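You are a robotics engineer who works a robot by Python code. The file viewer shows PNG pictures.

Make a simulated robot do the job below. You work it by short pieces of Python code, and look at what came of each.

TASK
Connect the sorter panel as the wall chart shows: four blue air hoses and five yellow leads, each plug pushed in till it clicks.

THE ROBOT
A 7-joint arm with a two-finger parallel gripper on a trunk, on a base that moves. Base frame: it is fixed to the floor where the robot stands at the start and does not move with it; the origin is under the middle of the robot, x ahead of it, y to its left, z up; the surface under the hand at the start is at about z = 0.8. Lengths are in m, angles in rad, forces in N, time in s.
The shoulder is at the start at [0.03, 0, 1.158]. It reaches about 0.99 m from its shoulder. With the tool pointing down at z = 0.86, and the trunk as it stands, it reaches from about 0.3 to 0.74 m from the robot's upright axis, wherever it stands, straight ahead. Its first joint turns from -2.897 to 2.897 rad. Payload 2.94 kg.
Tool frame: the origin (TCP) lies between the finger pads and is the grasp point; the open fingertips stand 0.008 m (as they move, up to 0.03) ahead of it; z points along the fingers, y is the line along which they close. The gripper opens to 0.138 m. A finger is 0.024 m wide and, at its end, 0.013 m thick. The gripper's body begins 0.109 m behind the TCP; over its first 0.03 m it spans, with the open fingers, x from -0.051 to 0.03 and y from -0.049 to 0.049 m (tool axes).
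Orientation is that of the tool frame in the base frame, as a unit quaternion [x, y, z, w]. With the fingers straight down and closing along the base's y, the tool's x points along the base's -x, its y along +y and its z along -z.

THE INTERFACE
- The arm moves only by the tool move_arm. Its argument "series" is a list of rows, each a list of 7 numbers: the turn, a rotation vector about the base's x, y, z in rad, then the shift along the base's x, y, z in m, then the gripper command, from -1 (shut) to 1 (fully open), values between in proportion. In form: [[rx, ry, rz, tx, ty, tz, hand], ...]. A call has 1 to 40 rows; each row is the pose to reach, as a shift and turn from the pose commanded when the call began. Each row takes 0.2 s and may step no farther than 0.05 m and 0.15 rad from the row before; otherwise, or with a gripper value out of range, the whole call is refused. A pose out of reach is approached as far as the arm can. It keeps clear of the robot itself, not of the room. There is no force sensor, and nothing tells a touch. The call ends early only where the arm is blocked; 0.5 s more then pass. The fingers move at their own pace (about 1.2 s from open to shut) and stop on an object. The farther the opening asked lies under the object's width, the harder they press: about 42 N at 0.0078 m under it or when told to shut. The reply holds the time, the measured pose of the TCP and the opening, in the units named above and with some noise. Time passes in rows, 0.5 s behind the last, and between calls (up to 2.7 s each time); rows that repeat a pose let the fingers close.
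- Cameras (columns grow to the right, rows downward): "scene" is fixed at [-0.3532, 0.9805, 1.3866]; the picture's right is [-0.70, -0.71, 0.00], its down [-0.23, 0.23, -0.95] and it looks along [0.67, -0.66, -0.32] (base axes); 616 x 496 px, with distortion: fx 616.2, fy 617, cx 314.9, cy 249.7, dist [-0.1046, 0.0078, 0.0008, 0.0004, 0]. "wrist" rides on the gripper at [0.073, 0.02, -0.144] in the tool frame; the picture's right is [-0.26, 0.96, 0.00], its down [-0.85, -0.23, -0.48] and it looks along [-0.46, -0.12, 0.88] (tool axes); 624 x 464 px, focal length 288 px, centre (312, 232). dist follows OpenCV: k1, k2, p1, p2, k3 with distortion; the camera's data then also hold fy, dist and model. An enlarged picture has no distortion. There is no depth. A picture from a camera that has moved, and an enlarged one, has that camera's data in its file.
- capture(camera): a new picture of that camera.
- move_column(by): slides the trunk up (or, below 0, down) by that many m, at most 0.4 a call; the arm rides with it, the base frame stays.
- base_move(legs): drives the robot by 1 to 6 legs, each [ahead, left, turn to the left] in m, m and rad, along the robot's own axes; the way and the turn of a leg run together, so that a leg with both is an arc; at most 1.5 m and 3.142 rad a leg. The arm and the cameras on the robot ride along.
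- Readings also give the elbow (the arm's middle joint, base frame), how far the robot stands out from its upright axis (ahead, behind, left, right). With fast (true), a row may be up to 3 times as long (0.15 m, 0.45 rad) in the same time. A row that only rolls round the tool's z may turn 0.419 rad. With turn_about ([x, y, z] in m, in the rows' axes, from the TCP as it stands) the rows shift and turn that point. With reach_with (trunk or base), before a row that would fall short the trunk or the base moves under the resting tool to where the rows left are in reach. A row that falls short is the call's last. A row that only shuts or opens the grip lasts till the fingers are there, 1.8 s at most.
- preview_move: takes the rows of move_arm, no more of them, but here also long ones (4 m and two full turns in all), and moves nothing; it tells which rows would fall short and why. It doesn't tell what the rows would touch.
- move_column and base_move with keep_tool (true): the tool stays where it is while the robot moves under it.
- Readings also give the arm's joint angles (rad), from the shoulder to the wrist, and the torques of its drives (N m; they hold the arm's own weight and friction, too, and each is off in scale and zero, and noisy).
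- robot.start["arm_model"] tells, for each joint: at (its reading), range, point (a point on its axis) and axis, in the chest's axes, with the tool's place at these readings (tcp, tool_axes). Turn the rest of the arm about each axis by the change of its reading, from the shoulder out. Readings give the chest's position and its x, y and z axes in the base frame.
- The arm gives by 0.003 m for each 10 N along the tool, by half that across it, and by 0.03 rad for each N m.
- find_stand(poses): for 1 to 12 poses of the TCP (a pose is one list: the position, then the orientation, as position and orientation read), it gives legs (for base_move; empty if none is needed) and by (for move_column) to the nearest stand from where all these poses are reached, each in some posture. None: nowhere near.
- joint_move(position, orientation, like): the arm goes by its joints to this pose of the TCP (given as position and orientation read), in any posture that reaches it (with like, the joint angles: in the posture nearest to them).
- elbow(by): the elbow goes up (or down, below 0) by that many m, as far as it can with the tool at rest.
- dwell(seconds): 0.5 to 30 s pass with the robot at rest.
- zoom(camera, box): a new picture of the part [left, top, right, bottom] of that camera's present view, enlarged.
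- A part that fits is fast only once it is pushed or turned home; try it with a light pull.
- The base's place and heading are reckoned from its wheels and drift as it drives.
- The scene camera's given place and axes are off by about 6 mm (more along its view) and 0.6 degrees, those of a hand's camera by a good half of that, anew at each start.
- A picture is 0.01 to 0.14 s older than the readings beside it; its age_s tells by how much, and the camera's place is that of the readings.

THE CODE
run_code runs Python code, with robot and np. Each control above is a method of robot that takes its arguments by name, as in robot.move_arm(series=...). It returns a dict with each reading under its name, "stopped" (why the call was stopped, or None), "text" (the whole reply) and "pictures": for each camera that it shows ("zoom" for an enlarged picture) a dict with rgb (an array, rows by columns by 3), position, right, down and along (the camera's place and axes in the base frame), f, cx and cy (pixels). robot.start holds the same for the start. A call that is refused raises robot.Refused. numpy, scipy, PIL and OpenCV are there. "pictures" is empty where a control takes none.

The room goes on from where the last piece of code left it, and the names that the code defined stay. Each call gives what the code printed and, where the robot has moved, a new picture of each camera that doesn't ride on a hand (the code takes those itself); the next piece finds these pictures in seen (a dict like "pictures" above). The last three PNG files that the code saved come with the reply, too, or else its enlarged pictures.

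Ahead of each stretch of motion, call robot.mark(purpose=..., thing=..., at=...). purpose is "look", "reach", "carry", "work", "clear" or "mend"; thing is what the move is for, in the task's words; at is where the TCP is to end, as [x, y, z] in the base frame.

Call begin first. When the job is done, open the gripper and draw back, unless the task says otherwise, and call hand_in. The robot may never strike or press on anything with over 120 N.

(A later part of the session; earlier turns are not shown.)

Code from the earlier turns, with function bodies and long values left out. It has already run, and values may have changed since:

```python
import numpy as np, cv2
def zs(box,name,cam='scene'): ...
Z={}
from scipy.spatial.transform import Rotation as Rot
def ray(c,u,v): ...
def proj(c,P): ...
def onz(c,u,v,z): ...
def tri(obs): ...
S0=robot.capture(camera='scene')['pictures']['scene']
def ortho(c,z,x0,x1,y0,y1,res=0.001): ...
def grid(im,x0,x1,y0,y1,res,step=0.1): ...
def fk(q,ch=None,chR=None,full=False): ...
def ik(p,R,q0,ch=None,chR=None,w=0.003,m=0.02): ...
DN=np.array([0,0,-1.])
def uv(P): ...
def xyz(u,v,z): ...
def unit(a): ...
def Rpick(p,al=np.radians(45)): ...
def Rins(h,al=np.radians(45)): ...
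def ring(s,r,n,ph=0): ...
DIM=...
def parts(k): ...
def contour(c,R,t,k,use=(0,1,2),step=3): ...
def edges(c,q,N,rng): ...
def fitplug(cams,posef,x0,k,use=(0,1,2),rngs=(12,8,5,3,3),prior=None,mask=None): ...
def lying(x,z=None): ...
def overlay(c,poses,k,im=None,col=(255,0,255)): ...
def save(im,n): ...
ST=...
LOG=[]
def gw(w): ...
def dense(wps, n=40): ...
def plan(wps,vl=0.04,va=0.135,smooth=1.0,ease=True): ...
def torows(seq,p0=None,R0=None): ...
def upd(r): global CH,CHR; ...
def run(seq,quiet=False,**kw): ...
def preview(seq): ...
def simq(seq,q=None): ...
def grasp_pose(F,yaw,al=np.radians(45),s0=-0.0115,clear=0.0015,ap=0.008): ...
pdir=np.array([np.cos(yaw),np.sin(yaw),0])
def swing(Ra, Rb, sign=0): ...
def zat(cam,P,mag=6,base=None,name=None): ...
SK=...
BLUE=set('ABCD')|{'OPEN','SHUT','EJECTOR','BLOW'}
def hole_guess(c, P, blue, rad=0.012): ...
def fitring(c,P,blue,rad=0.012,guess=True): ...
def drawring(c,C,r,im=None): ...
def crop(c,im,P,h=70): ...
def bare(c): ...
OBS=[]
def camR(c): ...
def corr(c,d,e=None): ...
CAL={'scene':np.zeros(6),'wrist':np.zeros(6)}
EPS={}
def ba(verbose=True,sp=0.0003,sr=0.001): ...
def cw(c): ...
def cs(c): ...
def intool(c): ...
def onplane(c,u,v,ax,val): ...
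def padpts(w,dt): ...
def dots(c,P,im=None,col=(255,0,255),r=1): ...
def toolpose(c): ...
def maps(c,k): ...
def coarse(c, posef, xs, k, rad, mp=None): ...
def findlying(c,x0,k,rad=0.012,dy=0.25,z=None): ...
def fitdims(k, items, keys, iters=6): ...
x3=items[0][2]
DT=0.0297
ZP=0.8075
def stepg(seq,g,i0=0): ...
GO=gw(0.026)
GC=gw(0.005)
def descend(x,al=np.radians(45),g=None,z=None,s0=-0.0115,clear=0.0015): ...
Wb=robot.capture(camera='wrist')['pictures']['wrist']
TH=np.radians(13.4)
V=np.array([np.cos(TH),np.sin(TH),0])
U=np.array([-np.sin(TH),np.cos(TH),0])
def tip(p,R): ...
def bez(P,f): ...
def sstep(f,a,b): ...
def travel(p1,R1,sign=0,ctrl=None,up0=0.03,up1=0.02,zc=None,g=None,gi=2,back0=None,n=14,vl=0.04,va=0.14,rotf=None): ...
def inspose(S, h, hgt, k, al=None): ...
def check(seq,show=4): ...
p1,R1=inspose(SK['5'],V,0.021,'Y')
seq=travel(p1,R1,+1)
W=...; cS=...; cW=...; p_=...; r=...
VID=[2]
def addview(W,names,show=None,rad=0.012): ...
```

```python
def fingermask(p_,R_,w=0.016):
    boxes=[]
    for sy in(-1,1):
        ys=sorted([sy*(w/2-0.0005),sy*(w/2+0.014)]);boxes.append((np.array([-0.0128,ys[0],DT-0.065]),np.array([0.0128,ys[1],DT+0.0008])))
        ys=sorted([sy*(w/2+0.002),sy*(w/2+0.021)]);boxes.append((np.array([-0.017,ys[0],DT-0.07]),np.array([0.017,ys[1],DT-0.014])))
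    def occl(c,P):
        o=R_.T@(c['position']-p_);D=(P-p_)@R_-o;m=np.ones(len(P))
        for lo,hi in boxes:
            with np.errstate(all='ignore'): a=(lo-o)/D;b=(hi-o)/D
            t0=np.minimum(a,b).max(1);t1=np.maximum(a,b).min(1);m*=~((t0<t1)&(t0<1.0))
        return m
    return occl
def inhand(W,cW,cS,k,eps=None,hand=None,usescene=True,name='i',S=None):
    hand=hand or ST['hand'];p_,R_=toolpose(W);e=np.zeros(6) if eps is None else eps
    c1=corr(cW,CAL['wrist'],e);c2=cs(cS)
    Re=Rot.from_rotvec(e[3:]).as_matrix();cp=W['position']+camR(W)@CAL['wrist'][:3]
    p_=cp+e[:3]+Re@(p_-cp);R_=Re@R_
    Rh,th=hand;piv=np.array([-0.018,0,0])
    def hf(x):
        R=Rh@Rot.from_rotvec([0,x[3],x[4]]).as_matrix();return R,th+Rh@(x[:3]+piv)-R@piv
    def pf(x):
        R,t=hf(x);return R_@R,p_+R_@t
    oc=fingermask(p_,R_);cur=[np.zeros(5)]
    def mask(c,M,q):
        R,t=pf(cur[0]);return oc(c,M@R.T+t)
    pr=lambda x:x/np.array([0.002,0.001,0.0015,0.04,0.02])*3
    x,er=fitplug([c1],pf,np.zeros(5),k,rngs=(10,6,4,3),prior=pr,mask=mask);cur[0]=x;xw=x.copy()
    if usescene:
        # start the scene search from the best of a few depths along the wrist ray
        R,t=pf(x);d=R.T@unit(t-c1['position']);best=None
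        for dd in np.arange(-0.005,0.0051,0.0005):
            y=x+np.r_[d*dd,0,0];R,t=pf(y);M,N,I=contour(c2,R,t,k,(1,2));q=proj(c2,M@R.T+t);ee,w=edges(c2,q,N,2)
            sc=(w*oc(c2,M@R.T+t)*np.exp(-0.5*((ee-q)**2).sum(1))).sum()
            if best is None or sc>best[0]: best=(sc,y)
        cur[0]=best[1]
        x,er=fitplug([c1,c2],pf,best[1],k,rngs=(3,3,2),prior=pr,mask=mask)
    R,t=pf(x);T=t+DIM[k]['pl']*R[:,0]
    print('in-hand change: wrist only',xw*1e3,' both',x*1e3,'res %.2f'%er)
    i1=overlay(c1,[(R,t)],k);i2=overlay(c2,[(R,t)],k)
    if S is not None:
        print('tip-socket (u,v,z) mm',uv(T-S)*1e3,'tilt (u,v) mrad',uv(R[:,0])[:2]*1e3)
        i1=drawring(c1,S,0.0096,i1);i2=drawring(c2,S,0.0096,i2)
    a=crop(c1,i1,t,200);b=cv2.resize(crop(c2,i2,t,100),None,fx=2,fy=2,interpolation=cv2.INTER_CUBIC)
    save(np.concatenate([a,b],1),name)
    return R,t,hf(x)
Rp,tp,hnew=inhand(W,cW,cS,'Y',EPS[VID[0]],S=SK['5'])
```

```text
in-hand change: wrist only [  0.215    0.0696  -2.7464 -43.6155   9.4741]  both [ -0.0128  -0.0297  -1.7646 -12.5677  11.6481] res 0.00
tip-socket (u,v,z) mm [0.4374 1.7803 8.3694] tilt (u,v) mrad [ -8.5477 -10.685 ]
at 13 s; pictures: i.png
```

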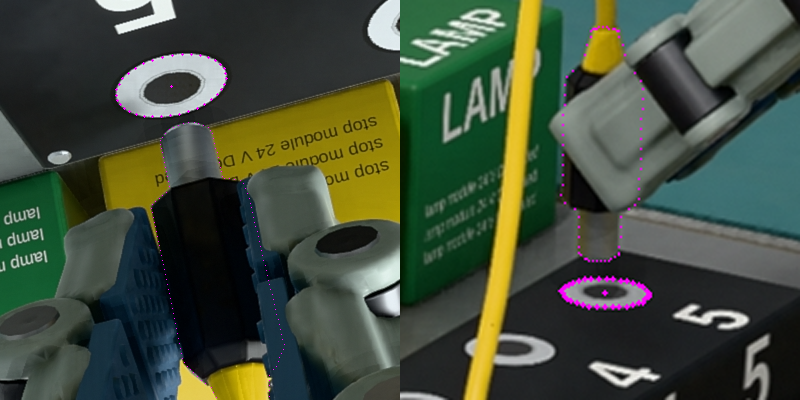

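```python
ZP=0.806
def aligned(Rp,tp,S,k):
    # commanded tool pose as a function of the pin tip's height over the socket face
    a=Rp[:,0];T=tp+DIM[k]['pl']*a;dR=Rot.from_rotvec(0.7*np.cross(a,DN)).as_matrix();p0,R0=ST['p'].copy(),ST['R'].copy()
    def f(h): return S+[0,0,h]+dR@(p0-T),dR@R0
    f.h0=T[2]-S[2]
    return f
ST['hand']=hnew
AL=aligned(Rp,tp,SK['5'],'Y')
seq=[(*AL(h),GC) for h in (0.005,0.003,0.0015,0,-0.002,-0.004,-0.005)]
robot.mark(purpose='work',thing='push the yellow plug into socket 5',at=[float(v) for v in AL(-0.0145)[0]])
r=run(seq)
def look(S,k,name='i',eps=None,**kw):
    W=robot.capture(camera='wrist')['pictures']['wrist'];p_,R_=toolpose(W);print('cam-derived err',uv(p_-ST['p'])*1e3,Rot.from_matrix(R_@ST['R'].T).as_rotvec()*1e3)
    cW=zat('wrist',S+[0,0,0.016],4,W);cS=zat('scene',S+[0,0,0.02],6,S0)
    return W,cW,cS
W,cW,cS=look(SK['5'],'Y')
_=inhand(W,cW,cS,'Y',None,S=SK['5'])
```

```text
t 14.3 pos [ 0.6307 -0.2101  0.8784] err mm [-0.1875 -0.4725  3.2814] rot mrad [ 1.4692 -6.0632 -0.7305] w 0.016 
 q [ 1.154  1.082  0.796  1.806 -0.492 -0.021 -0.599] tq [0.04, -12.75, 5.47, -4.76, -0.09, -0.6, -0.02] chest [-0.001   0.0003  1.1572]
cam-derived err [ 0.9578 -0.387   2.3902] [-0.7406 -5.7656 -0.1769]
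in-hand change: wrist only [   1.3807    0.4896   -3.8537 -107.0188  -12.7262]  both [   0.972     0.3455   -2.9174 -108.5539  -11.3509] res 0.04
tip-socket (u,v,z) mm [ 0.2377 -0.3189 -1.9649] tilt (u,v) mrad [   3.6752 -107.9907]
at 14 s; pictures: scene, i.png
```

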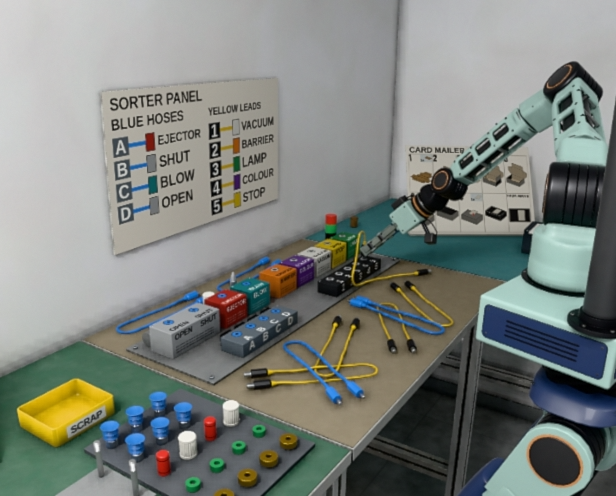

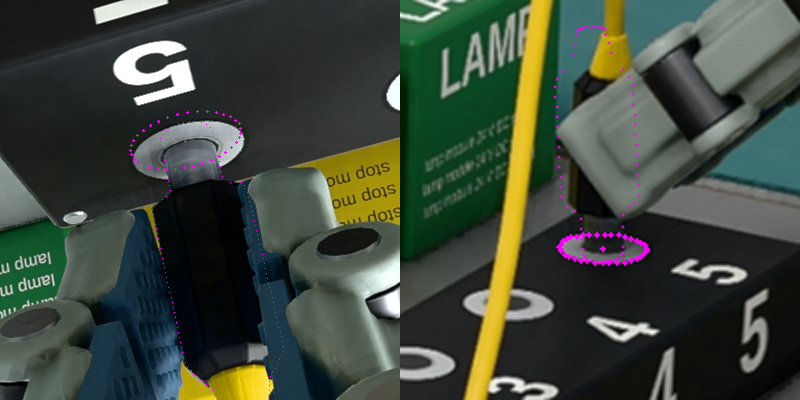

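```python
c6=zat('wrist',SK['5']+[0,0,0.008],6,W,'a1');save(cv2.resize(crop(cs(cS),cS['rgb'],SK['5']+[0,0,0.015],70),None,fx=4,fy=4,interpolation=cv2.INTER_CUBIC),'a2')
for l in LOG[-3:]: print(l['text'])
for l in LOG:
    p,R=fk(np.array(l['joint angles']),np.array(l['chest position']),np.array(l['chest axes']).T);print((p-np.array(l['position']))*1e3)
```

```text
t: 7.7
position: [0.5214, -0.2609, 0.8321]
orientation: [0.911, -0.156, 0.375, 0.063]
width: 0.0156
joint angles: [0.209, 0.911, -0.386, 2.173, -0.431, -0.771, -2.683]
joint torques: [0.11, -13.11, -3.05, -4.25, 0.32, -0.95, 0.04]
elbow: [0.3261, -0.0756, 1.3543]
joints allow a turn about the tool's z of: [6.283, -1.745]
trunk travel left (down, up): [-0.379, 0.075]
robot x, y, heading: [-0.0, -0.0011, 0.001]
stands out: [0.555, 0.283, 0.283, 0.289]
chest position: [-0.0007, 0.0002, 1.1581]
chest axes: [[1.0, 0.0, 0.0], [0.0, 1.0, 0.0], [0.0, 0.0, 1.0]]
t: 12.7
position: [0.6331, -0.209, 0.8906]
orientation: [-0.107, 0.917, 0.046, 0.382]
width: 0.016
joint angles: [1.145, 1.051, 0.799, 1.806, -0.478, 0.0, -0.585]
joint torques: [-0.45, -14.01, 6.2, -5.95, -0.02, -0.93, -0.02]
elbow: [0.1859, -0.287, 1.3159]
joints allow a turn about the tool's z of: [6.283, -4.712]
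trunk travel left (down, up): [-0.379, 0.075]
robot x, y, heading: [-0.0, -0.0011, 0.001]
stands out: [0.666, 0.283, 0.283, 0.354]
chest position: [-0.0006, 0.0002, 1.1572]
chest axes: [[1.0, 0.0, -0.0001], [0.0, 1.0, 0.0], [0.0001, 0.0, 1.0]]
t: 14.3
position: [0.6307, -0.2101, 0.8784]
orientation: [-0.106, 0.915, 0.048, 0.386]
width: 0.016
joint angles: [1.154, 1.082, 0.796, 1.806, -0.492, -0.021, -0.599]
joint torques: [0.04, -12.75, 5.47, -4.76, -0.09, -0.6, -0.02]
elbow: [0.1847, -0.2924, 1.3035]
joints allow a turn about the tool's z of: [6.109, -3.665]
trunk travel left (down, up): [-0.379, 0.075]
robot x, y, heading: [-0.0, -0.0011, 0.001]
stands out: [0.664, 0.283, 0.283, 0.36]
chest position: [-0.001, 0.0003, 1.1572]
chest axes: [[1.0, 0.0, 0.0003], [0.0, 1.0, -0.0001], [-0.0003, 0.0001, 1.0]]
[-0.9148  1.797  -1.7996]
[-0.3825  0.7724 -0.6521]
[-1.3695  1.1217 -1.2909]
[ 0.0639  0.4402 -1.7767]
[-0.1662  0.455  -0.7052]
at 14 s; pictures: a1.png, a2.png
```

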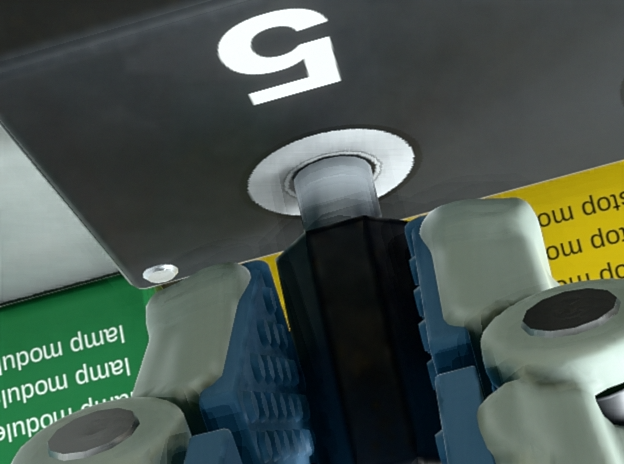

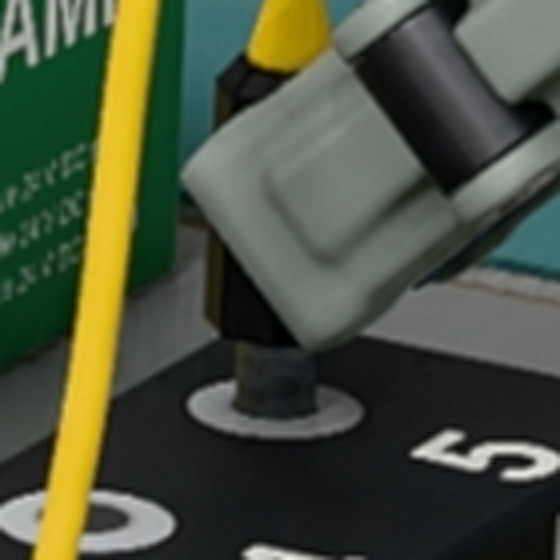

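```python
seq=[(*AL(h),GC) for h in (-0.008,-0.011,-0.013,-0.015,-0.0165)]
r=run(seq)
def pair(S,name='a1',hz=0.012):
    W=robot.capture(camera='wrist')['pictures']['wrist'];p_,R_=toolpose(W);print('cam-derived err',uv(p_-ST['p'])*1e3,Rot.from_matrix(R_@ST['R'].T).as_rotvec()*1e3)
    a=zat('wrist',S+[0,0,hz],4,W);b=zat('scene',S+[0,0,hz],6,S0)
    save(np.concatenate([crop(cw(a),a['rgb'],S+[0,0,hz],180),cv2.resize(crop(cs(b),b['rgb'],S+[0,0,hz],60),None,fx=3,fy=3,interpolation=cv2.INTER_CUBIC)],1),name)
    return W,a,b
W,a,b=pair(SK['5'])
```

```text
t 15.7 pos [ 0.6325 -0.2098  0.8697] err mm [ 1.6125 -0.1725  6.0814] rot mrad [  1.4369 -12.4192   1.0281] w 0.016 
 q [ 1.154  1.107  0.791  1.801 -0.503 -0.038 -0.607] tq [-0.4, -11.75, 2.95, -3.95, 0.06, 0.12, 0.07] chest [-0.0001 -0.0008  1.1574]
cam-derived err [ 0.9963 -0.8392  4.8783] [  0.8122 -13.2611   0.1943]
at 16 s; pictures: scene, a1.png
```

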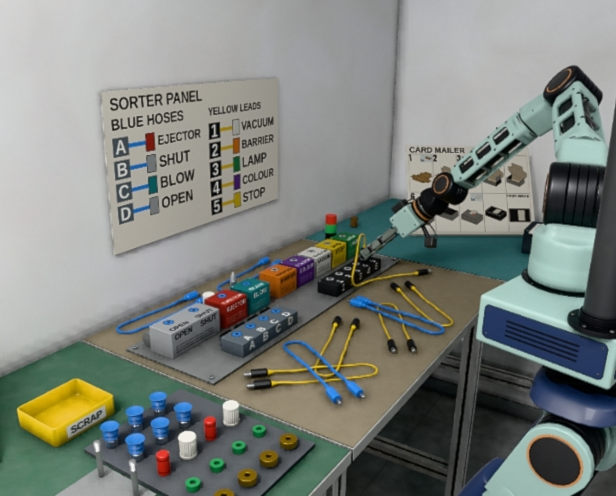

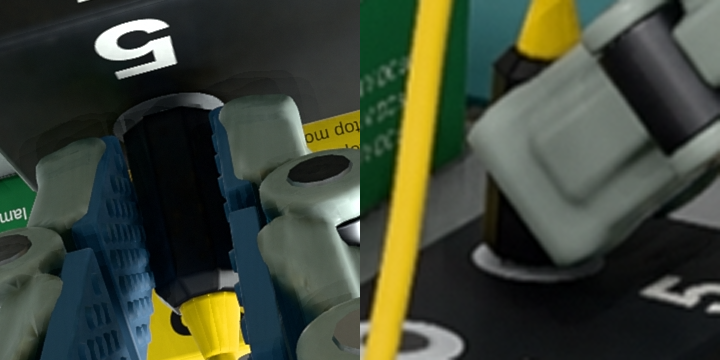

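```python
def force(l0,l1):
    q=np.array(l1['joint angles']);p,R,pts,axs=fk(q,full=True);T=tip(p,R)
    J=np.cross(axs,T-pts);d=np.array(l1['joint torques'])-np.array(l0['joint torques']);w=np.array([0.3,0.3,0.3,0.4,1,1,1])
    return uv(-np.linalg.lstsq(J*w[:,None],d*w,rcond=None)[0])
print(force(LOG[-3],LOG[-2]),force(LOG[-3],LOG[-1]))
def upright(S,gap,yaw=None):
    R=Rins(V)@ST['hand'][0] if False else np.c_[DN,-U,np.cross(DN,-U)]
    return R,S+[0,0,gap]
def gapfit(b,S,k,occl=None,name=None):
    c=cs(b);best=[]
    def pf(x):
        R,t=upright(S,x[0]);R=Rot.from_rotvec([x[1],x[2],0]).as_matrix()@R;return R,t
    def mask(c,M,q):
        m=(M[:,0]<-0.02)*1.0
        if occl is not None: R,t=pf([0,0,0]);m=m*occl(c,M@R.T+t)
        return m
    mp=maps(c,k);sc,x,sh=coarse(c,pf,[[0,0,0]],k,10,mp)
    x,e=fitplug([c],pf,[0.001,0,0],k,use=(0,2),rngs=(6,4,3,2),mask=mask,prior=lambda x:x[1:]/0.05)
    return x,overlay(c,[pf(x)],k)
x,im=gapfit(b,SK['5'],'Y',fingermask(*toolpose(W)));print(x*1e3)
c=cs(b);i2=cv2.resize(crop(c,im,SK['5']+[0,0,0.018],70),None,fx=4,fy=4,interpolation=cv2.INTER_CUBIC)
a6=zat('wrist',SK['5']+[0,0,0.005],6,W,'a1');save(i2,'a2')
```

```text
[-0.4786  0.7153  1.5596] [-0.332   1.2197  5.2624]
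[  2.0251   8.3353 -15.8381]
at 16 s; pictures: a1.png, a2.png
```

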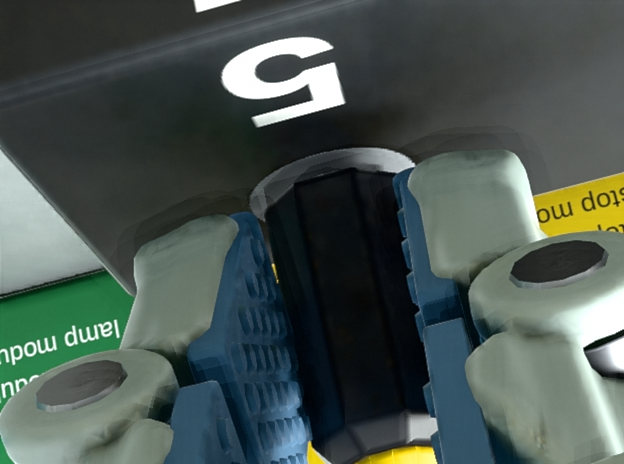

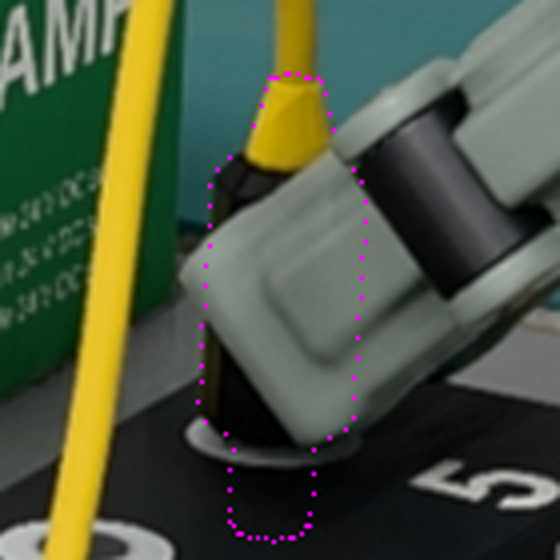

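```python
L0=LOG[-3]
seq=[(*AL(h),GC) for h in (-0.0195,-0.0225,-0.025)]
r=run(seq);print(force(L0,LOG[-1]))
W,a,b=pair(SK['5'])
x,im=gapfit(b,SK['5'],'Y',fingermask(*toolpose(W)));print(x*1e3)
a6=zat('wrist',SK['5']+[0,0,0.005],6,W,'a2')
```

```text
t 16.5 pos [ 0.6315 -0.2108  0.8677] err mm [ 0.6125 -1.1725 12.5814] rot mrad [  2.0234 -23.9904   3.0232] w 0.0156 
 q [ 1.155  1.121  0.791  1.798 -0.51  -0.051 -0.614] tq [0.33, -7.63, -0.61, -1.63, 0.0, 1.22, -0.01] chest [-0.0018  0.0003  1.1583]
[-0.1723  0.9481 13.3399]
cam-derived err [-0.5769 -1.5515 12.5002] [ -0.3715 -23.8201   1.2327]
[-0.5499 -2.4788 -1.4744]
at 17 s; pictures: scene, a1.png, a2.png
```

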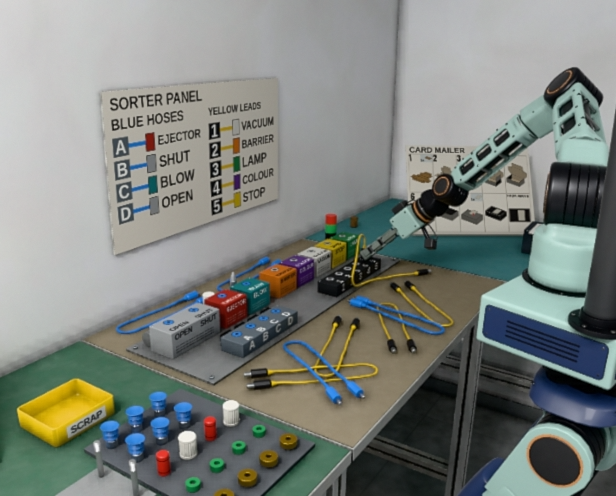

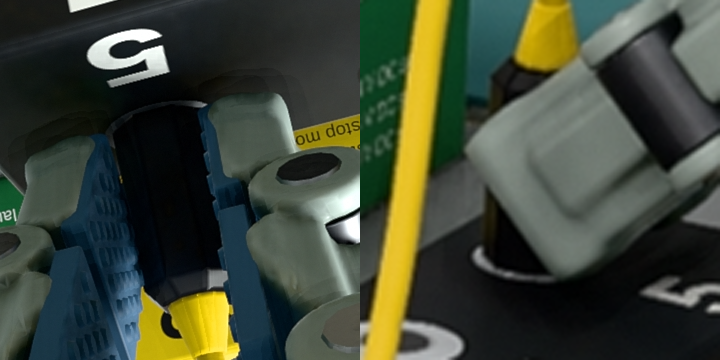

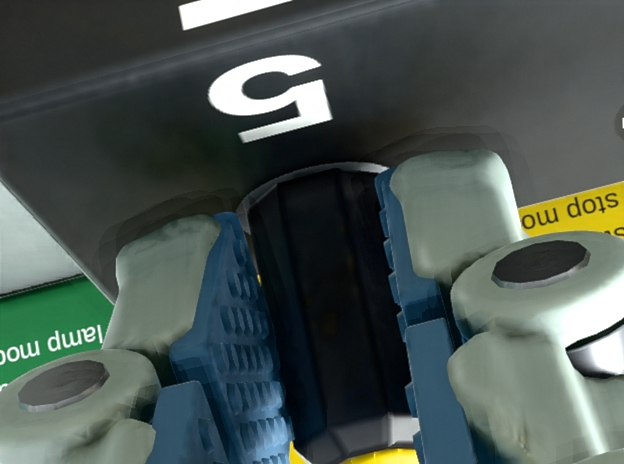

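```python
robot.mark(purpose='work',thing='light pull on the plug in socket 5',at=[float(v) for v in AL(-0.007)[0]])
seq=[(*AL(h),GC) for h in (-0.018,-0.012,-0.007)]
r=run(seq);print(force(L0,LOG[-1]))
W,a,b=pair(SK['5'])
x,im=gapfit(b,SK['5'],'Y',fingermask(*toolpose(W)));print(x*1e3)
zs([330,200,500,340],'a2');
```

```text
t 17.4 pos [ 0.6313 -0.2087  0.8684] err mm [ 0.4125  0.9275 -4.7186] rot mrad [ 0.9797  4.73   -2.5117] w 0.0156 
 q [ 1.143  1.091  0.782  1.799 -0.494 -0.024 -0.599] tq [0.36, -16.62, 8.77, -5.8, 0.09, -1.33, 0.12] chest [ 0.0002 -0.0003  1.1579]
[-1.9651  4.5045 -8.5032]
cam-derived err [-0.3008  0.4512 -5.1818] [-1.3647  6.2771 -0.1673]
[-0.1105 -3.1395  8.6207]
at 17 s; pictures: scene, a1.png, a2.png
```

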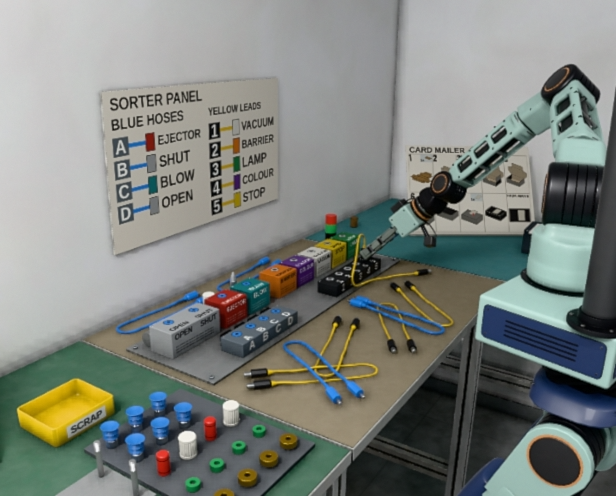

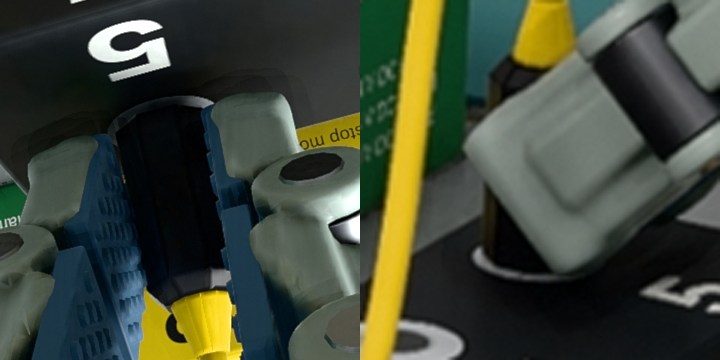

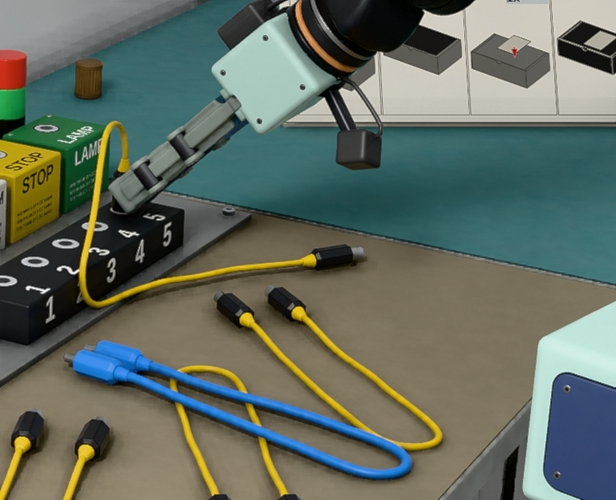

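```python
Wd=robot.capture(camera='wrist')['pictures']['wrist']
Z['k1']=zs([330,250,560,400],'a1','wrist');Z['k2']=zs([195,150,298,233],'a2')
Z['k3']=zs([130,190,330,330],'a3','wrist')
c=cs(zat('scene',np.array([0.5,-0.3,0.806]),6,S0))
P1=onz(cs(S0),429,271,ZP);P2=onz(cs(S0),416,273,ZP);print(P1,P2)
d=P1-P2;x,e,sc=findlying(c,np.r_[P1[:2],np.arctan2(d[1],d[0])],'Y',0.015,0.4);print(x,e,sc);X2=x
```

```text
[ 0.5232 -0.3197  0.806 ] [ 0.5379 -0.2815  0.806 ]
[ 0.5253 -0.3123 -1.9116] 0.4808376199762601 1.390159249305725
at 17 s; pictures: a1.png, a2.png, a3.png
```

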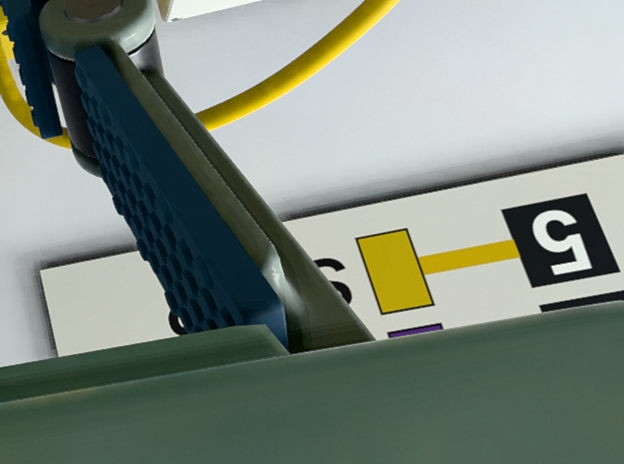

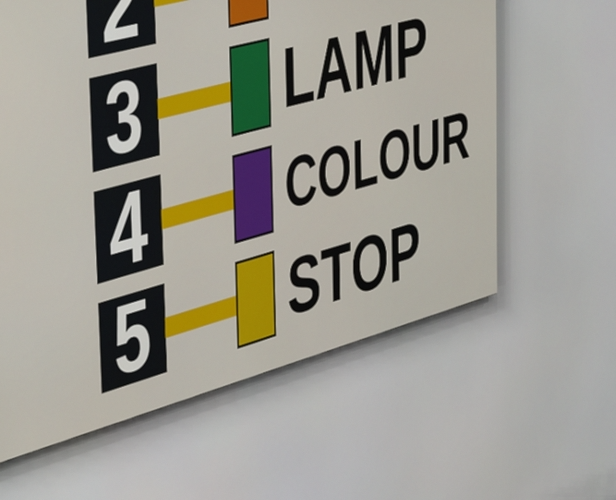

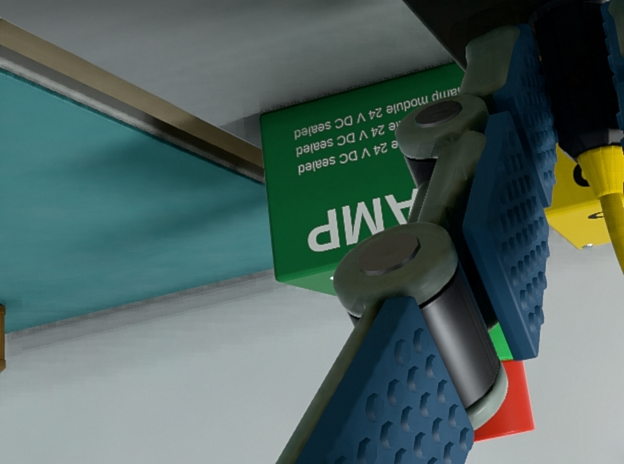

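```python
a,b=cw(Z['k1']),cs(Z['k2'])
for pa,pb in [((40,269),(497,293)),((503,210),(168,370)),((586,194),(102,393)),((356,238),(275,334))]:
    P,e=tri([(a,*pa),(b,*pb)]);print(uv(P),e)
def onv(c,u,v,val,n=None):
    n=V if n is None else n;o,d=ray(c,u,v);return o+d*(val-o@n)/(d@n)
for n in SK: print(n,uv(SK[n]))
zr=SK['STOP'][2];zf=SK['1'][2]
A,B,E=cs(Z['a']),cs(Z['b']),cs(Z['e'])
print('grey top',[uv(onz(A,*p,zr)) for p in [(175,213),(264,240),(443,148),(365,124)]])
print('red top',[uv(onz(E,*p,zr)) for p in [(164,325),(267,354),(364,305),(264,280)]])
print('lamp top',[uv(onz(B,*p,zr)) for p in [(362,170),(428,183),(471,160),(403,148)]])
print('black top',[uv(onz(B,*p,zf)) for p in [(318,326),(387,343),(548,244),(480,229)]])
print('table rear',[uv(onz(cs(S0),*p,0.798)) for p in [(86,342),(300,238),(392,198)]], uv(onz(B,270,173,0.798)),uv(onz(A,5,225,0.798)))
print('plate',[uv(onz(A,*p,0.802)) for p in [(85,304),(420,432)]],uv(onz(cs(Z['d']),243,38,0.802)))
for vv in(0.745,0.76):
    print(vv,'tower top',uv(onv(B,366,90,vv)),'nozzle top',uv(onv(E,300,199,vv)),'cap',uv(onv(E,185,303,vv)),'cyl',uv(onv(A,165,262,vv)))
print('tower',uv(tri([(B,366,122),(cw(Z['k3']),470,370)])[0]))
for p in [(112,308),(150,335),(450,147),(507,153)]: print('hose plug',uv(onz(E,*p,ZP)))
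print('bends',uv(onz(A,52,232,0.802)),uv(onz(E,230,270,0.802)))
```

```text
[-0.3815  0.8912  0.948 ] [0.00012538542025125737, 0.0001253854202512689]
[-0.1361  0.891   0.9636] [0.0003898408347340816, 0.00038984083473435203]
[-0.0946  0.892   0.9631] [0.00011882825336861605, 0.00011882825336863104]
[-0.2109  0.892   0.9636] [0.0003242914274667247, 0.0003242914274664947]
1 [-0.1736  0.5898  0.8336]
2 [-0.2176  0.5897  0.8336]
3 [-0.2615  0.5897  0.8336]
4 [-0.3055  0.5896  0.8336]
5 [-0.3496  0.5896  0.8336]
A [0.1849 0.5899 0.8336]
B [0.1408 0.5898 0.8336]
C [0.0968 0.5898 0.8336]
D [0.0528 0.5897 0.8336]
OPEN [0.2598 0.6998 0.8587]
SHUT [0.1877 0.6998 0.8587]
EJECTOR [0.0988 0.6997 0.8587]
BLOW [0.0135 0.6999 0.8587]
BARRIER [-0.0966  0.6998  0.8587]
COLOUR [-0.1787  0.6998  0.8587]
VACUUM [-0.2607  0.6997  0.8587]
STOP [-0.3427  0.6997  0.8587]
LAMP [-0.4248  0.6997  0.8587]
grey top [array([0.2925, 0.7191, 0.8587]), array([0.2896, 0.6599, 0.8587]), array([0.155 , 0.6588, 0.8587]), array([0.1545, 0.7158, 0.8587])]
red top [array([0.132 , 0.7203, 0.8587]), array([0.1309, 0.6611, 0.8587]), array([0.0631, 0.66  , 0.8587]), array([0.0657, 0.7174, 0.8587])]
lamp top [array([-0.3877,  0.7176,  0.8587]), array([-0.3884,  0.6595,  0.8587]), array([-0.4593,  0.6602,  0.8587]), array([-0.4564,  0.7203,  0.8587])]
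black top [array([-0.1445,  0.6062,  0.8336]), array([-0.1444,  0.553 ,  0.8336]), array([-0.3795,  0.552 ,  0.8336]), array([-0.3808,  0.6095,  0.8336])]
table rear [array([0.3348, 0.8664, 0.798 ]), array([-0.4973,  0.89  ,  0.798 ]), array([-1.1387,  0.8776,  0.798 ])] [-0.4996  0.8747  0.798 ] [0.2703 0.8828 0.798 ]
plate [array([0.3143, 0.7678, 0.802 ]), array([0.3141, 0.5397, 0.802 ])] [-0.4723  0.5382  0.802 ]
0.745 tower top [-0.4376  0.745   0.9072] nozzle top [0.0048 0.745  0.8744] cap [0.0905 0.745  0.8491] cyl [0.2789 0.745  0.8178]
0.76 tower top [-0.4633  0.76    0.8989] nozzle top [-0.0131  0.76    0.8655] cap [0.074  0.76   0.8398] cyl [0.2658 0.76   0.8079]
tower [-0.4279  0.738   0.8872]
hose plug [0.0399 0.8404 0.806 ]
hose plug [0.0547 0.8016 0.806 ]
hose plug [-0.2493  0.8428  0.806 ]
hose plug [-0.2598  0.8093  0.806 ]
bends [0.267  0.8476 0.802 ] [-0.0395  0.831   0.802 ]
at 17 s; pictures: none, as the robot has not moved
```

```python
def boxpts(lo,hi,st=0.008):
    ax=[np.linspace(a,b,max(2,int(np.ceil((b-a)/st))+1)) for a,b in zip(lo,hi)]
    G=np.stack(np.meshgrid(*ax,indexing='ij'),-1).reshape(-1,3)
    m=((np.isclose(G,lo))|(np.isclose(G,hi))).any(1);return G[m]
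def handpts(w):
    dt=DT if w<0.04 else DT-(w-0.04)*0.15
    F=[];
    for s in(-1,1):
        def yb(a,b): return sorted([s*(w/2+a),s*(w/2+b)])
        y=yb(0,0.013);F.append(boxpts([-0.012,y[0],dt-0.03],[0.012,y[1],dt],0.005))
        y=yb(0.002,0.019);F.append(boxpts([-0.0165,y[0],dt-0.077],[0.0165,y[1],dt-0.019]))
        y=sorted([s*w/2,s*max(0.04,w/2+0.015)]);F.append(boxpts([-0.013,y[0],-0.109],[0.013,y[1],dt-0.077]))
    B=[boxpts([-0.03,-0.049,-0.175],[0.03,0.049,-0.109],0.012),boxpts([-0.053,-0.02,-0.168],[-0.03,0.02,-0.122],0.012),boxpts([0.058,0.0,-0.178],[0.1,0.044,-0.14],0.012)]
    a=np.arange(16)*np.pi/8
    B+=[np.c_[r*np.cos(a),r*np.sin(a),np.full(16,z)] for z,r in[(-0.18,0.04),(-0.2,0.043),(-0.22,0.045),(-0.24,0.05),(-0.272,0.06),(-0.3,0.055),(-0.32,0.03)]]
    return np.concatenate(F),np.concatenate(B)
ENV={'table':([-1.2,0.24,0.7],[1.0,0.88,0.798]),'wall':([-2,0.891,0],[2,1,3]),'plate':([-0.475,0.538,0.79],[0.316,0.77,0.802]),
 'black':([-0.381,0.551,0.8],[-0.143,0.61,0.8336]),'manifold':([0.021,0.551,0.8],[0.216,0.625,0.8336]),
 'rearY':([-0.46,0.659,0.8],[-0.061,0.72,0.8587]),'rearB':([-0.021,0.659,0.8],[0.293,0.72,0.8587]),
 'tower':([-0.442,0.72,0.8],[-0.41,0.752,0.915]),'nozzle':([0.003,0.724,0.8],[0.022,0.745,0.882]),'cap':([0.085,0.72,0.8],[0.113,0.752,0.856]),'cyl':([0.16,0.72,0.8],[0.29,0.755,0.835]),
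 'tray':([0.37,0.2,0.8],[0.7,0.5,0.87])}
def seated(n): 
    s=uv(SK[n]);ENV['plug'+n]=([s[0]-0.0085,s[1]-0.0085,s[2]],[s[0]+0.0085,s[1]+0.0085,s[2]+0.04])
M_=np.array([U,V,[0,0,1]])
def clear(seq,skip=(),top=4,arm=True):
    out={};Q=simq(seq) if arm else None
    for i,(p,R,g) in enumerate(seq):
        w=max((g+1)/2*0.138,0.016);F,B=handpts(w);sets=[('finger',F@R.T+p,0),('body',B@R.T+p,0)]
        if arm:
            _,_,pts,_=fk(Q[i,:7],full=True);sets.append(('arm',np.linspace(pts[3],pts[5],10),0.055))
        for nm,P,r in sets:
            P=P@M_.T
            for k,(lo,hi) in ENV.items():
                if k in skip: continue
                d=np.maximum(np.array(lo)-P,P-np.array(hi));dd=np.linalg.norm(np.maximum(d,0),axis=1)+np.minimum(d.max(1),0)-r
                m=dd.min()
                if m<out.get((nm,k),(9,))[0]: out[(nm,k)]=(m,i)
    o=sorted(out.items(),key=lambda a:a[1][0])[:top]
    print('clear:',', '.join('%s-%s %.1f@%d'%(*k,v[0]*1e3,v[1]) for k,v in o));return o[0][1][0]
seated('5')
p_,R_=toolpose(Wd);Fp,Bp=handpts(0.016)
z=cs(zs([350,150,500,290],'a1'));save(dots(z,np.r_[Fp,Bp]@R_.T+p_,r=0),'a1')
def hoverpose(x,al=np.radians(45),up=0.04,back=0.012,z=None):
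    pg,Rg=grasp_pose(np.r_[x[:2],ZP if z is None else z],x[2],al)
    return pg+[0,0,up]-back*np.array([np.cos(x[2]),np.sin(x[2]),0]),Rg,pg
ph,Rg,pg=hoverpose(X2)
def check(seq,skip=(),show=0):
    Q=simq(seq);print(len(seq),'rows; max ik err mm %.2f'%Q[:,7].max(),'max dq %.2f'%np.abs(np.diff(Q[:,:7],axis=0)).max(),'end q',Q[-1,:7].round(2))
    if show: print(Q[::show])
    c=clear(seq,skip);r=preview(seq);return 'every row is in reach' in r['text']
ST0=dict(ST);ST['g']=GO
for sg in(1,-1):
    seq=travel(ph,Rg,sg,back0=-0.035*ST['R'][:,2],up1=0.0,zc=0.93);print(swing(ST['R'],Rg,sg).tw);check(seq,show=3)
ST.update(ST0)
```

```text
4.966815091288843
40 rows; max ik err mm 118.57 max dq 1.18 end q [-0.07  1.08 -0.35  1.39  2.57 -0.96  2.18]
[[ 1.1777  1.054   0.8024  1.8396 -0.4834 -0.0186 -0.588   0.0027]
 [ 1.1078  0.8892  0.7218  1.9029 -0.2471 -0.0142 -0.3591  0.0116]
 [ 0.9334  0.7588  0.5548  1.9089  0.0277  0.0122 -0.0833  0.0136]
 [ 0.7015  0.6599  0.3161  1.9041  0.2747  0.0635  0.2095  0.0196]
 [ 0.4051  0.6112 -0.0024  1.8909  0.4598  0.1378  0.5554  0.0266]
 [ 0.1018  0.6287 -0.3382  1.8706  0.5697  0.2274  0.9631  0.0254]
 [-0.1452  0.7049 -0.625   1.8442  0.6469  0.3258  1.391   0.0195]
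 [-0.3223  0.824  -0.8501  1.8115  0.7197  0.4326  1.8167  0.0152]
 [-0.4391  0.9713 -1.0226  1.7716  0.7881  0.5466  2.2441  0.0131]
 [-0.5103  1.1327 -1.1552  1.7224  0.845   0.6646  2.6814  0.0121]
 [-0.5941  1.5146 -1.4769  1.6613  1.187   0.9801  2.982   0.1385]
 [-0.6172  1.7413 -1.6404  1.8464  1.571   1.1168  2.982  73.5056]
 [-0.0255  0.9943 -0.2905  1.4795  2.5039 -0.8956  1.9395  0.1616]
 [-0.0659  1.0838 -0.3463  1.39    2.5714 -0.9633  2.1775  0.0019]]
clear: finger-plug5 3.7@0, finger-black 20.6@0, finger-table 41.5@39, finger-plate 52.2@0
every row is in reach
-1.3163702158907438
17 rows; max ik err mm 0.02 max dq 0.14 end q [ 0.14  1.05 -0.03  1.39 -0.87  1.09 -0.8 ]
[[ 1.1668  1.0448  0.7932  1.8385 -0.4911 -0.018  -0.5961  0.0027]
 [ 0.8946  0.7342  0.5228  1.9031 -0.4559  0.0418 -0.5395  0.0234]
 [ 0.5046  0.611   0.1647  1.866  -0.5878  0.2353 -0.4593  0.0183]
 [ 0.3066  0.6488  0.0236  1.7855 -0.7623  0.5026 -0.4687  0.006 ]
 [ 0.2056  0.794  -0.016   1.6471 -0.8516  0.7847 -0.5958  0.0094]
 [ 0.1435  1.0197 -0.0245  1.4224 -0.8731  1.055  -0.7779  0.0107]]
clear: finger-plug5 4.0@0, finger-black 21.0@0, finger-table 41.5@16, finger-plate 52.6@0
every row is in reach
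at 17 s; pictures: scene, a1.png
```

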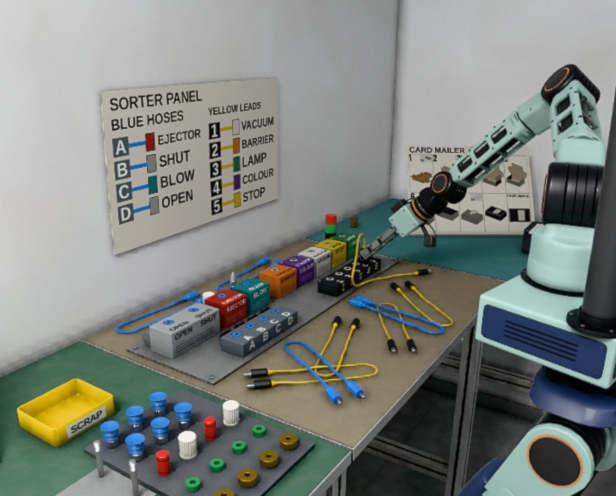

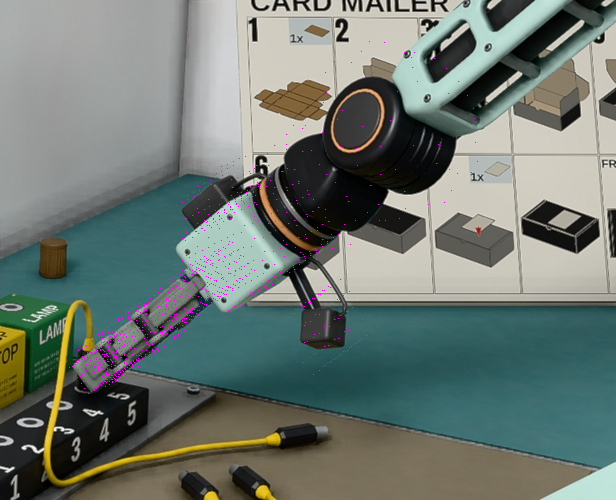

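```python
def release(thing,back=0.04,g=None):
    g=GO if g is None else g
    p,R=ST['p'],ST['R'];d=-R[:,2]
    robot.mark(purpose='clear',thing=thing,at=[float(v) for v in p+back*d])
    return run([(p,R,g)]+[(p+f*back*d,R,g) for f in (0.15,0.5,1)],quiet=True)
def locate(x0,k,name='h',rad=0.012,dy=0.25,z=None,scene=True):
    z=ZP if z is None else z
    W=robot.capture(camera='wrist')['pictures']['wrist'];p_,R_=toolpose(W);print('cam-derived err',uv(p_-ST['p'])*1e3,Rot.from_matrix(R_@ST['R'].T).as_rotvec()*1e3)
    Pc=np.r_[x0[:2],z]-0.012*np.array([np.cos(x0[2]),np.sin(x0[2]),0])
    c1=cw(zat('wrist',Pc,4,W));c2=cs(zat('scene',Pc,6,S0))
    x,e,sc=findlying(c1,x0,k,rad,dy,z);print('wrist',x,'%.2f %.2f'%(e,sc))
    x2,e,sc=findlying(c2,x,k,0.006,0.14,z);print('scene',x2,'%.2f %.2f'%(e,sc))
    save(np.concatenate([W['rgb'][:,60:560],np.concatenate([crop(c1,overlay(c1,[lying(x,z)],k),Pc,150)[:,:],cv2.resize(crop(c2,overlay(c2,[lying(x,z)],k),Pc,75)[34:116],None,fx=2,fy=2,interpolation=cv2.INTER_CUBIC)],0)],1),name)
    ST['W']=W;ST['c1']=c1;ST['c2']=c2
    return x
release('plug seated in socket 5')
seq=travel(ph,Rg,-1,up0=0,up1=0.0,zc=0.94)
if check(seq):
    robot.mark(purpose='reach',thing='second plug of the yellow lead for 5-STOP',at=[float(v) for v in pg])
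    run(seq);X=locate(X2,'Y')
```

```text
16 rows; max ik err mm 0.02 max dq 0.14 end q [ 0.16  1.05  0.01  1.39 -0.9   1.1  -0.79]
clear: finger-plug5 25.6@0, finger-table 41.5@15, finger-black 43.0@0, body-plug5 57.1@15
every row is in reach
t 22.5 pos [ 0.5408 -0.2701  0.8696] err mm [0.5882 0.2485 0.6136] rot mrad [ 3.2763 -0.2771 -3.9508] w 0.0258 
 q [ 0.103  1.052 -0.08   1.388 -0.824  1.063 -0.829] tq [0.51, -16.79, -1.9, -7.69, -0.74, 0.68, -0.04] chest [ 0.0007 -0.0003  1.1576]
cam-derived err [ 1.0796 -0.0725  0.017 ] [0.5455 0.3562 1.3995]
wrist [ 0.5261 -0.3135 -1.9089] 0.58 1.77
scene [ 0.5253 -0.3122 -1.917 ] 0.58 1.39
at 22 s; pictures: scene, h.png
```

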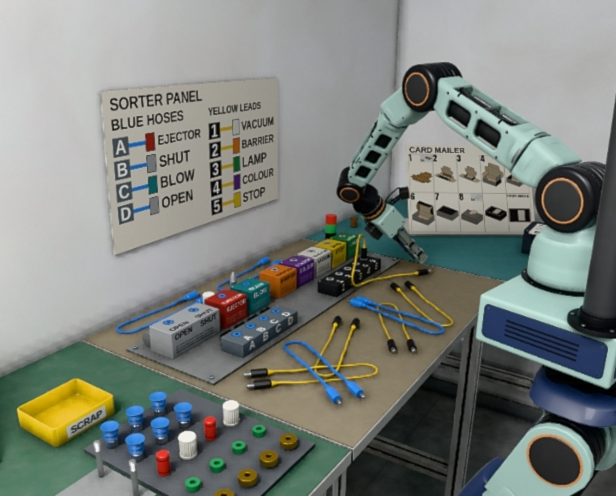

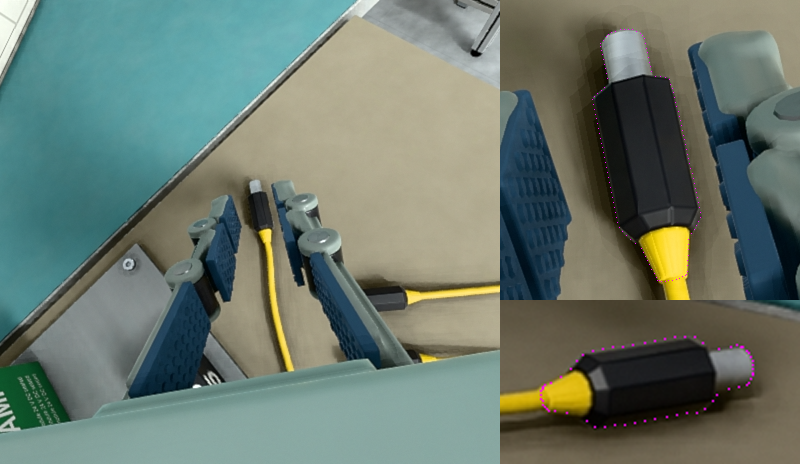

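```python
def grab(x,thing,k,**kw):
    seq=descend(x,**kw);c=clear(seq[-3:],arm=False,top=3)
    robot.mark(purpose='reach',thing=thing,at=[float(v) for v in seq[-1][0]])
    run(seq,quiet=True);r=run([(ST['p'],ST['R'],GC)],quiet=True)
    W=robot.capture(camera='wrist')['pictures']['wrist'];p_,R_=toolpose(W);print('grip width',r['width'],'cam-derived err',uv(p_-ST['p'])*1e3)
    c=zat('wrist',p_+R_@ST['hand'][1]-0.01*R_@ST['hand'][0][:,0],6,W);save(overlay(intool(c),[ST['hand']],k),'g')
    return r['width']
def measure(n,k,others=(),name='i',usescene=True,rad=0.006):
    S=SK[n];W,cW,cS=look(S,k);save(W['rgb'],'w');ST['L0']=LOG[-1]
    n0=len(OBS);addview(W,[n]+list(others),rad=rad)
    if len(OBS)>n0: ba(False);e=EPS[VID[0]];print('eps',e*1e3,'S',SK[n])
    else: e=None
    ST['last']=(W,cW,cS,e)
    Rp,tp,h=inhand(W,cW,cS,k,e,S=SK[n],usescene=usescene,name=name)
    return Rp,tp,h
w=grab(X,'second plug of the yellow lead for 5-STOP','Y')
if 0.0145<w<0.0175:
    p1,R1=inspose(SK['STOP'],V,0.021,'Y')
    seq=travel(p1,R1,0,ctrl=[xyz(-0.47,0.47,0.98),xyz(-0.50,0.64,1.06),xyz(-0.345,0.70,0.98)],vl=0.035)
    if check(seq):
        robot.mark(purpose='carry',thing='second plug of the yellow lead to the STOP socket',at=[float(v) for v in p1])
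        run(seq);Rp,tp,hn=measure('STOP','Y',['LAMP','VACUUM'])
```

```text
clear: finger-table 1.5@2, body-plug5 32.0@2, finger-black 42.6@2
grip width 0.0155 cam-derived err [ 2.9065 -0.6454 -1.3627]
18 rows; max ik err mm 0.01 max dq 0.11 end q [ 0.84  1.06  0.68  1.49 -0.1   0.13 -0.78]
clear: finger-table 17.2@0, finger-rearY 24.0@17, body-plug5 41.1@0, finger-tower 46.9@17
every row is in reach
t 28.6 pos [ 0.7377 -0.1764  0.9144] err mm [-0.026   0.1888  2.2038] rot mrad [ 3.2338 -3.6505 -4.9017] w 0.0155 
 q [ 0.834  1.061  0.675  1.489 -0.044  0.129 -0.822] tq [-0.21, -16.02, 5.5, -8.74, 0.05, -0.69, 0.05] chest [ 0.0006 -0.0004  1.1576]
cam-derived err [0.7195 0.702  0.7538] [ 2.2161  0.524  -3.5001]
STOP [2.9909 0.9292] 0.0096 0.03 0.66 True
LAMP [3.2919 0.0169] 0.0096 0.03 0.91 True
VACUUM [2.7513 1.7047] 0.0096 0.03 0.52 True
eps [-0.1938 -0.2285 -0.4038 -0.0388  1.0552 -0.21  ] S [ 0.7605 -0.1709  0.8593]
in-hand change: wrist only [  1.2817  -0.0684   0.0045 -25.6387  -6.3291]  both [  1.1229  -0.1279   0.417  -18.9391  -5.1548] res 0.00
tip-socket (u,v,z) mm [ 0.5563 -1.186   6.575 ] tilt (u,v) mrad [  7.7083 -19.9455]
at 29 s; pictures: scene, g.png, w.png, i.png
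```

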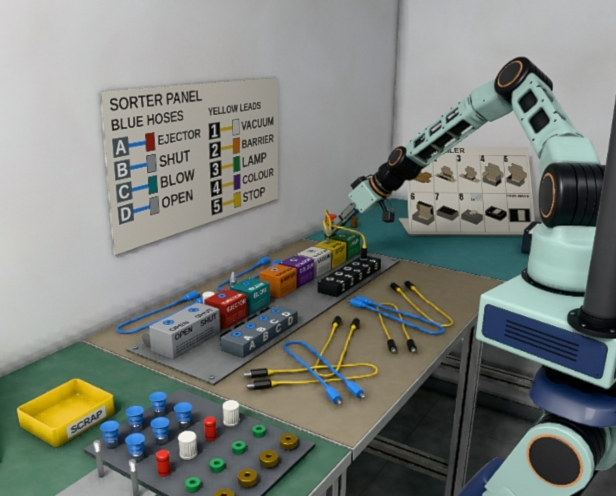

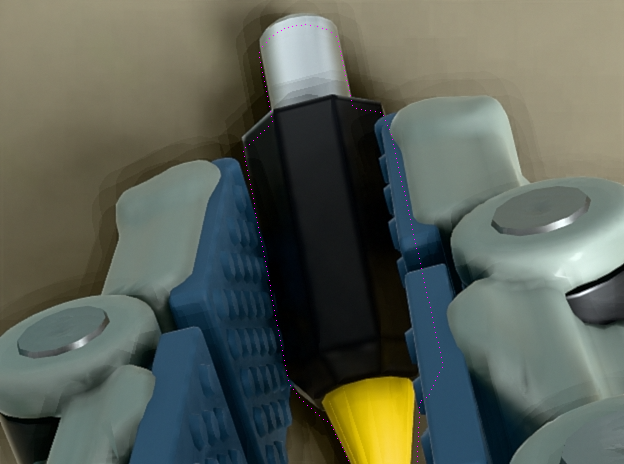

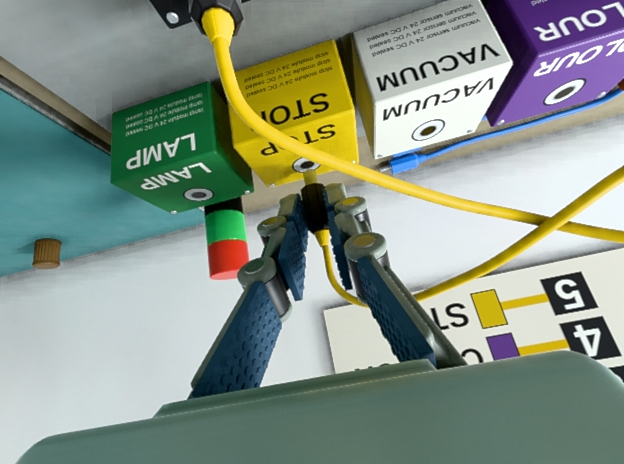

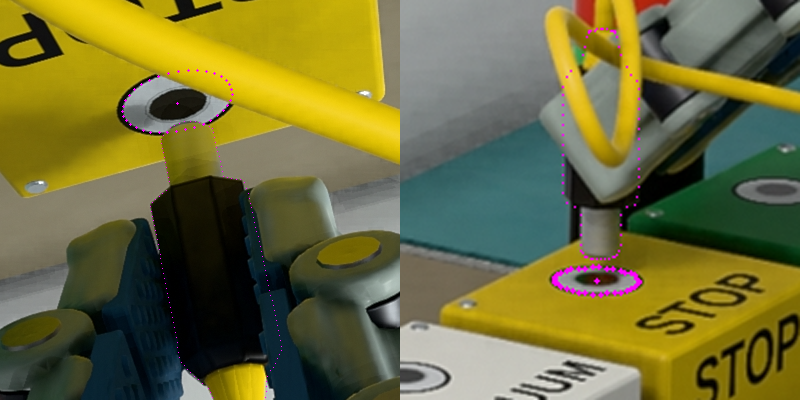

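```python
def insert(n,k,Rp,tp,hn,deep=0.012,name='p'):
    global AL
    S=SK[n];pl=DIM[k]['pl'];ST['hand']=hn;AL=aligned(Rp,tp,S,k);L0=ST['L0'];h0=AL.h0
    hs=[h0-(h0-0.003)*0.45,0.003,0.0015,0,-0.002,-0.005,-0.009,-pl,-pl-deep/3,-pl-2*deep/3,-pl-deep]
    robot.mark(purpose='work',thing='push the plug home in socket '+n,at=[float(v) for v in AL(-pl)[0]])
    r=run([(*AL(h),GC) for h in hs],quiet=True);W,a,b=pair(S,name+'1');z1=toolpose(W)[0][2];zs_=AL(-pl)[0][2]
    f=force(L0,LOG[-1]);print('push force',f,'tool above seat mm %.1f'%((z1-zs_)*1e3),'w',r['width'])
    return (z1-zs_)
def pull(n,k,up=0.0045,name='p'):
    S=SK[n];pl=DIM[k]['pl']
    robot.mark(purpose='work',thing='light pull on the plug in socket '+n,at=[float(v) for v in AL(-pl+up)[0]])
    run([(*AL(h),GC) for h in(-pl-0.005,-pl+0.001,-pl+up)],quiet=True);W,a,b=pair(S,name+'2');z1=toolpose(W)[0][2];zs_=AL(-pl)[0][2]
    print('pull force',force(ST['L0'],LOG[-1]),'tool above seat mm %.1f'%((z1-zs_)*1e3));return z1-zs_
d=insert('STOP','Y',Rp,tp,hn)
if d<0.003: pull('STOP','Y')
```

```text
cam-derived err [ 0.9429 -0.3835 12.9804] [ -3.0228 -20.511   -2.5554]
push force [ 0.4877  0.6723 14.5384] tool above seat mm 1.0 w 0.0155
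cam-derived err [-0.4783 -0.0217 -4.3999] [-2.9923 -0.0589 -4.4673]
pull force [-1.2154  2.6386 -4.6907] tool above seat mm 0.1
at 32 s; pictures: scene, p1.png, p2.png
```

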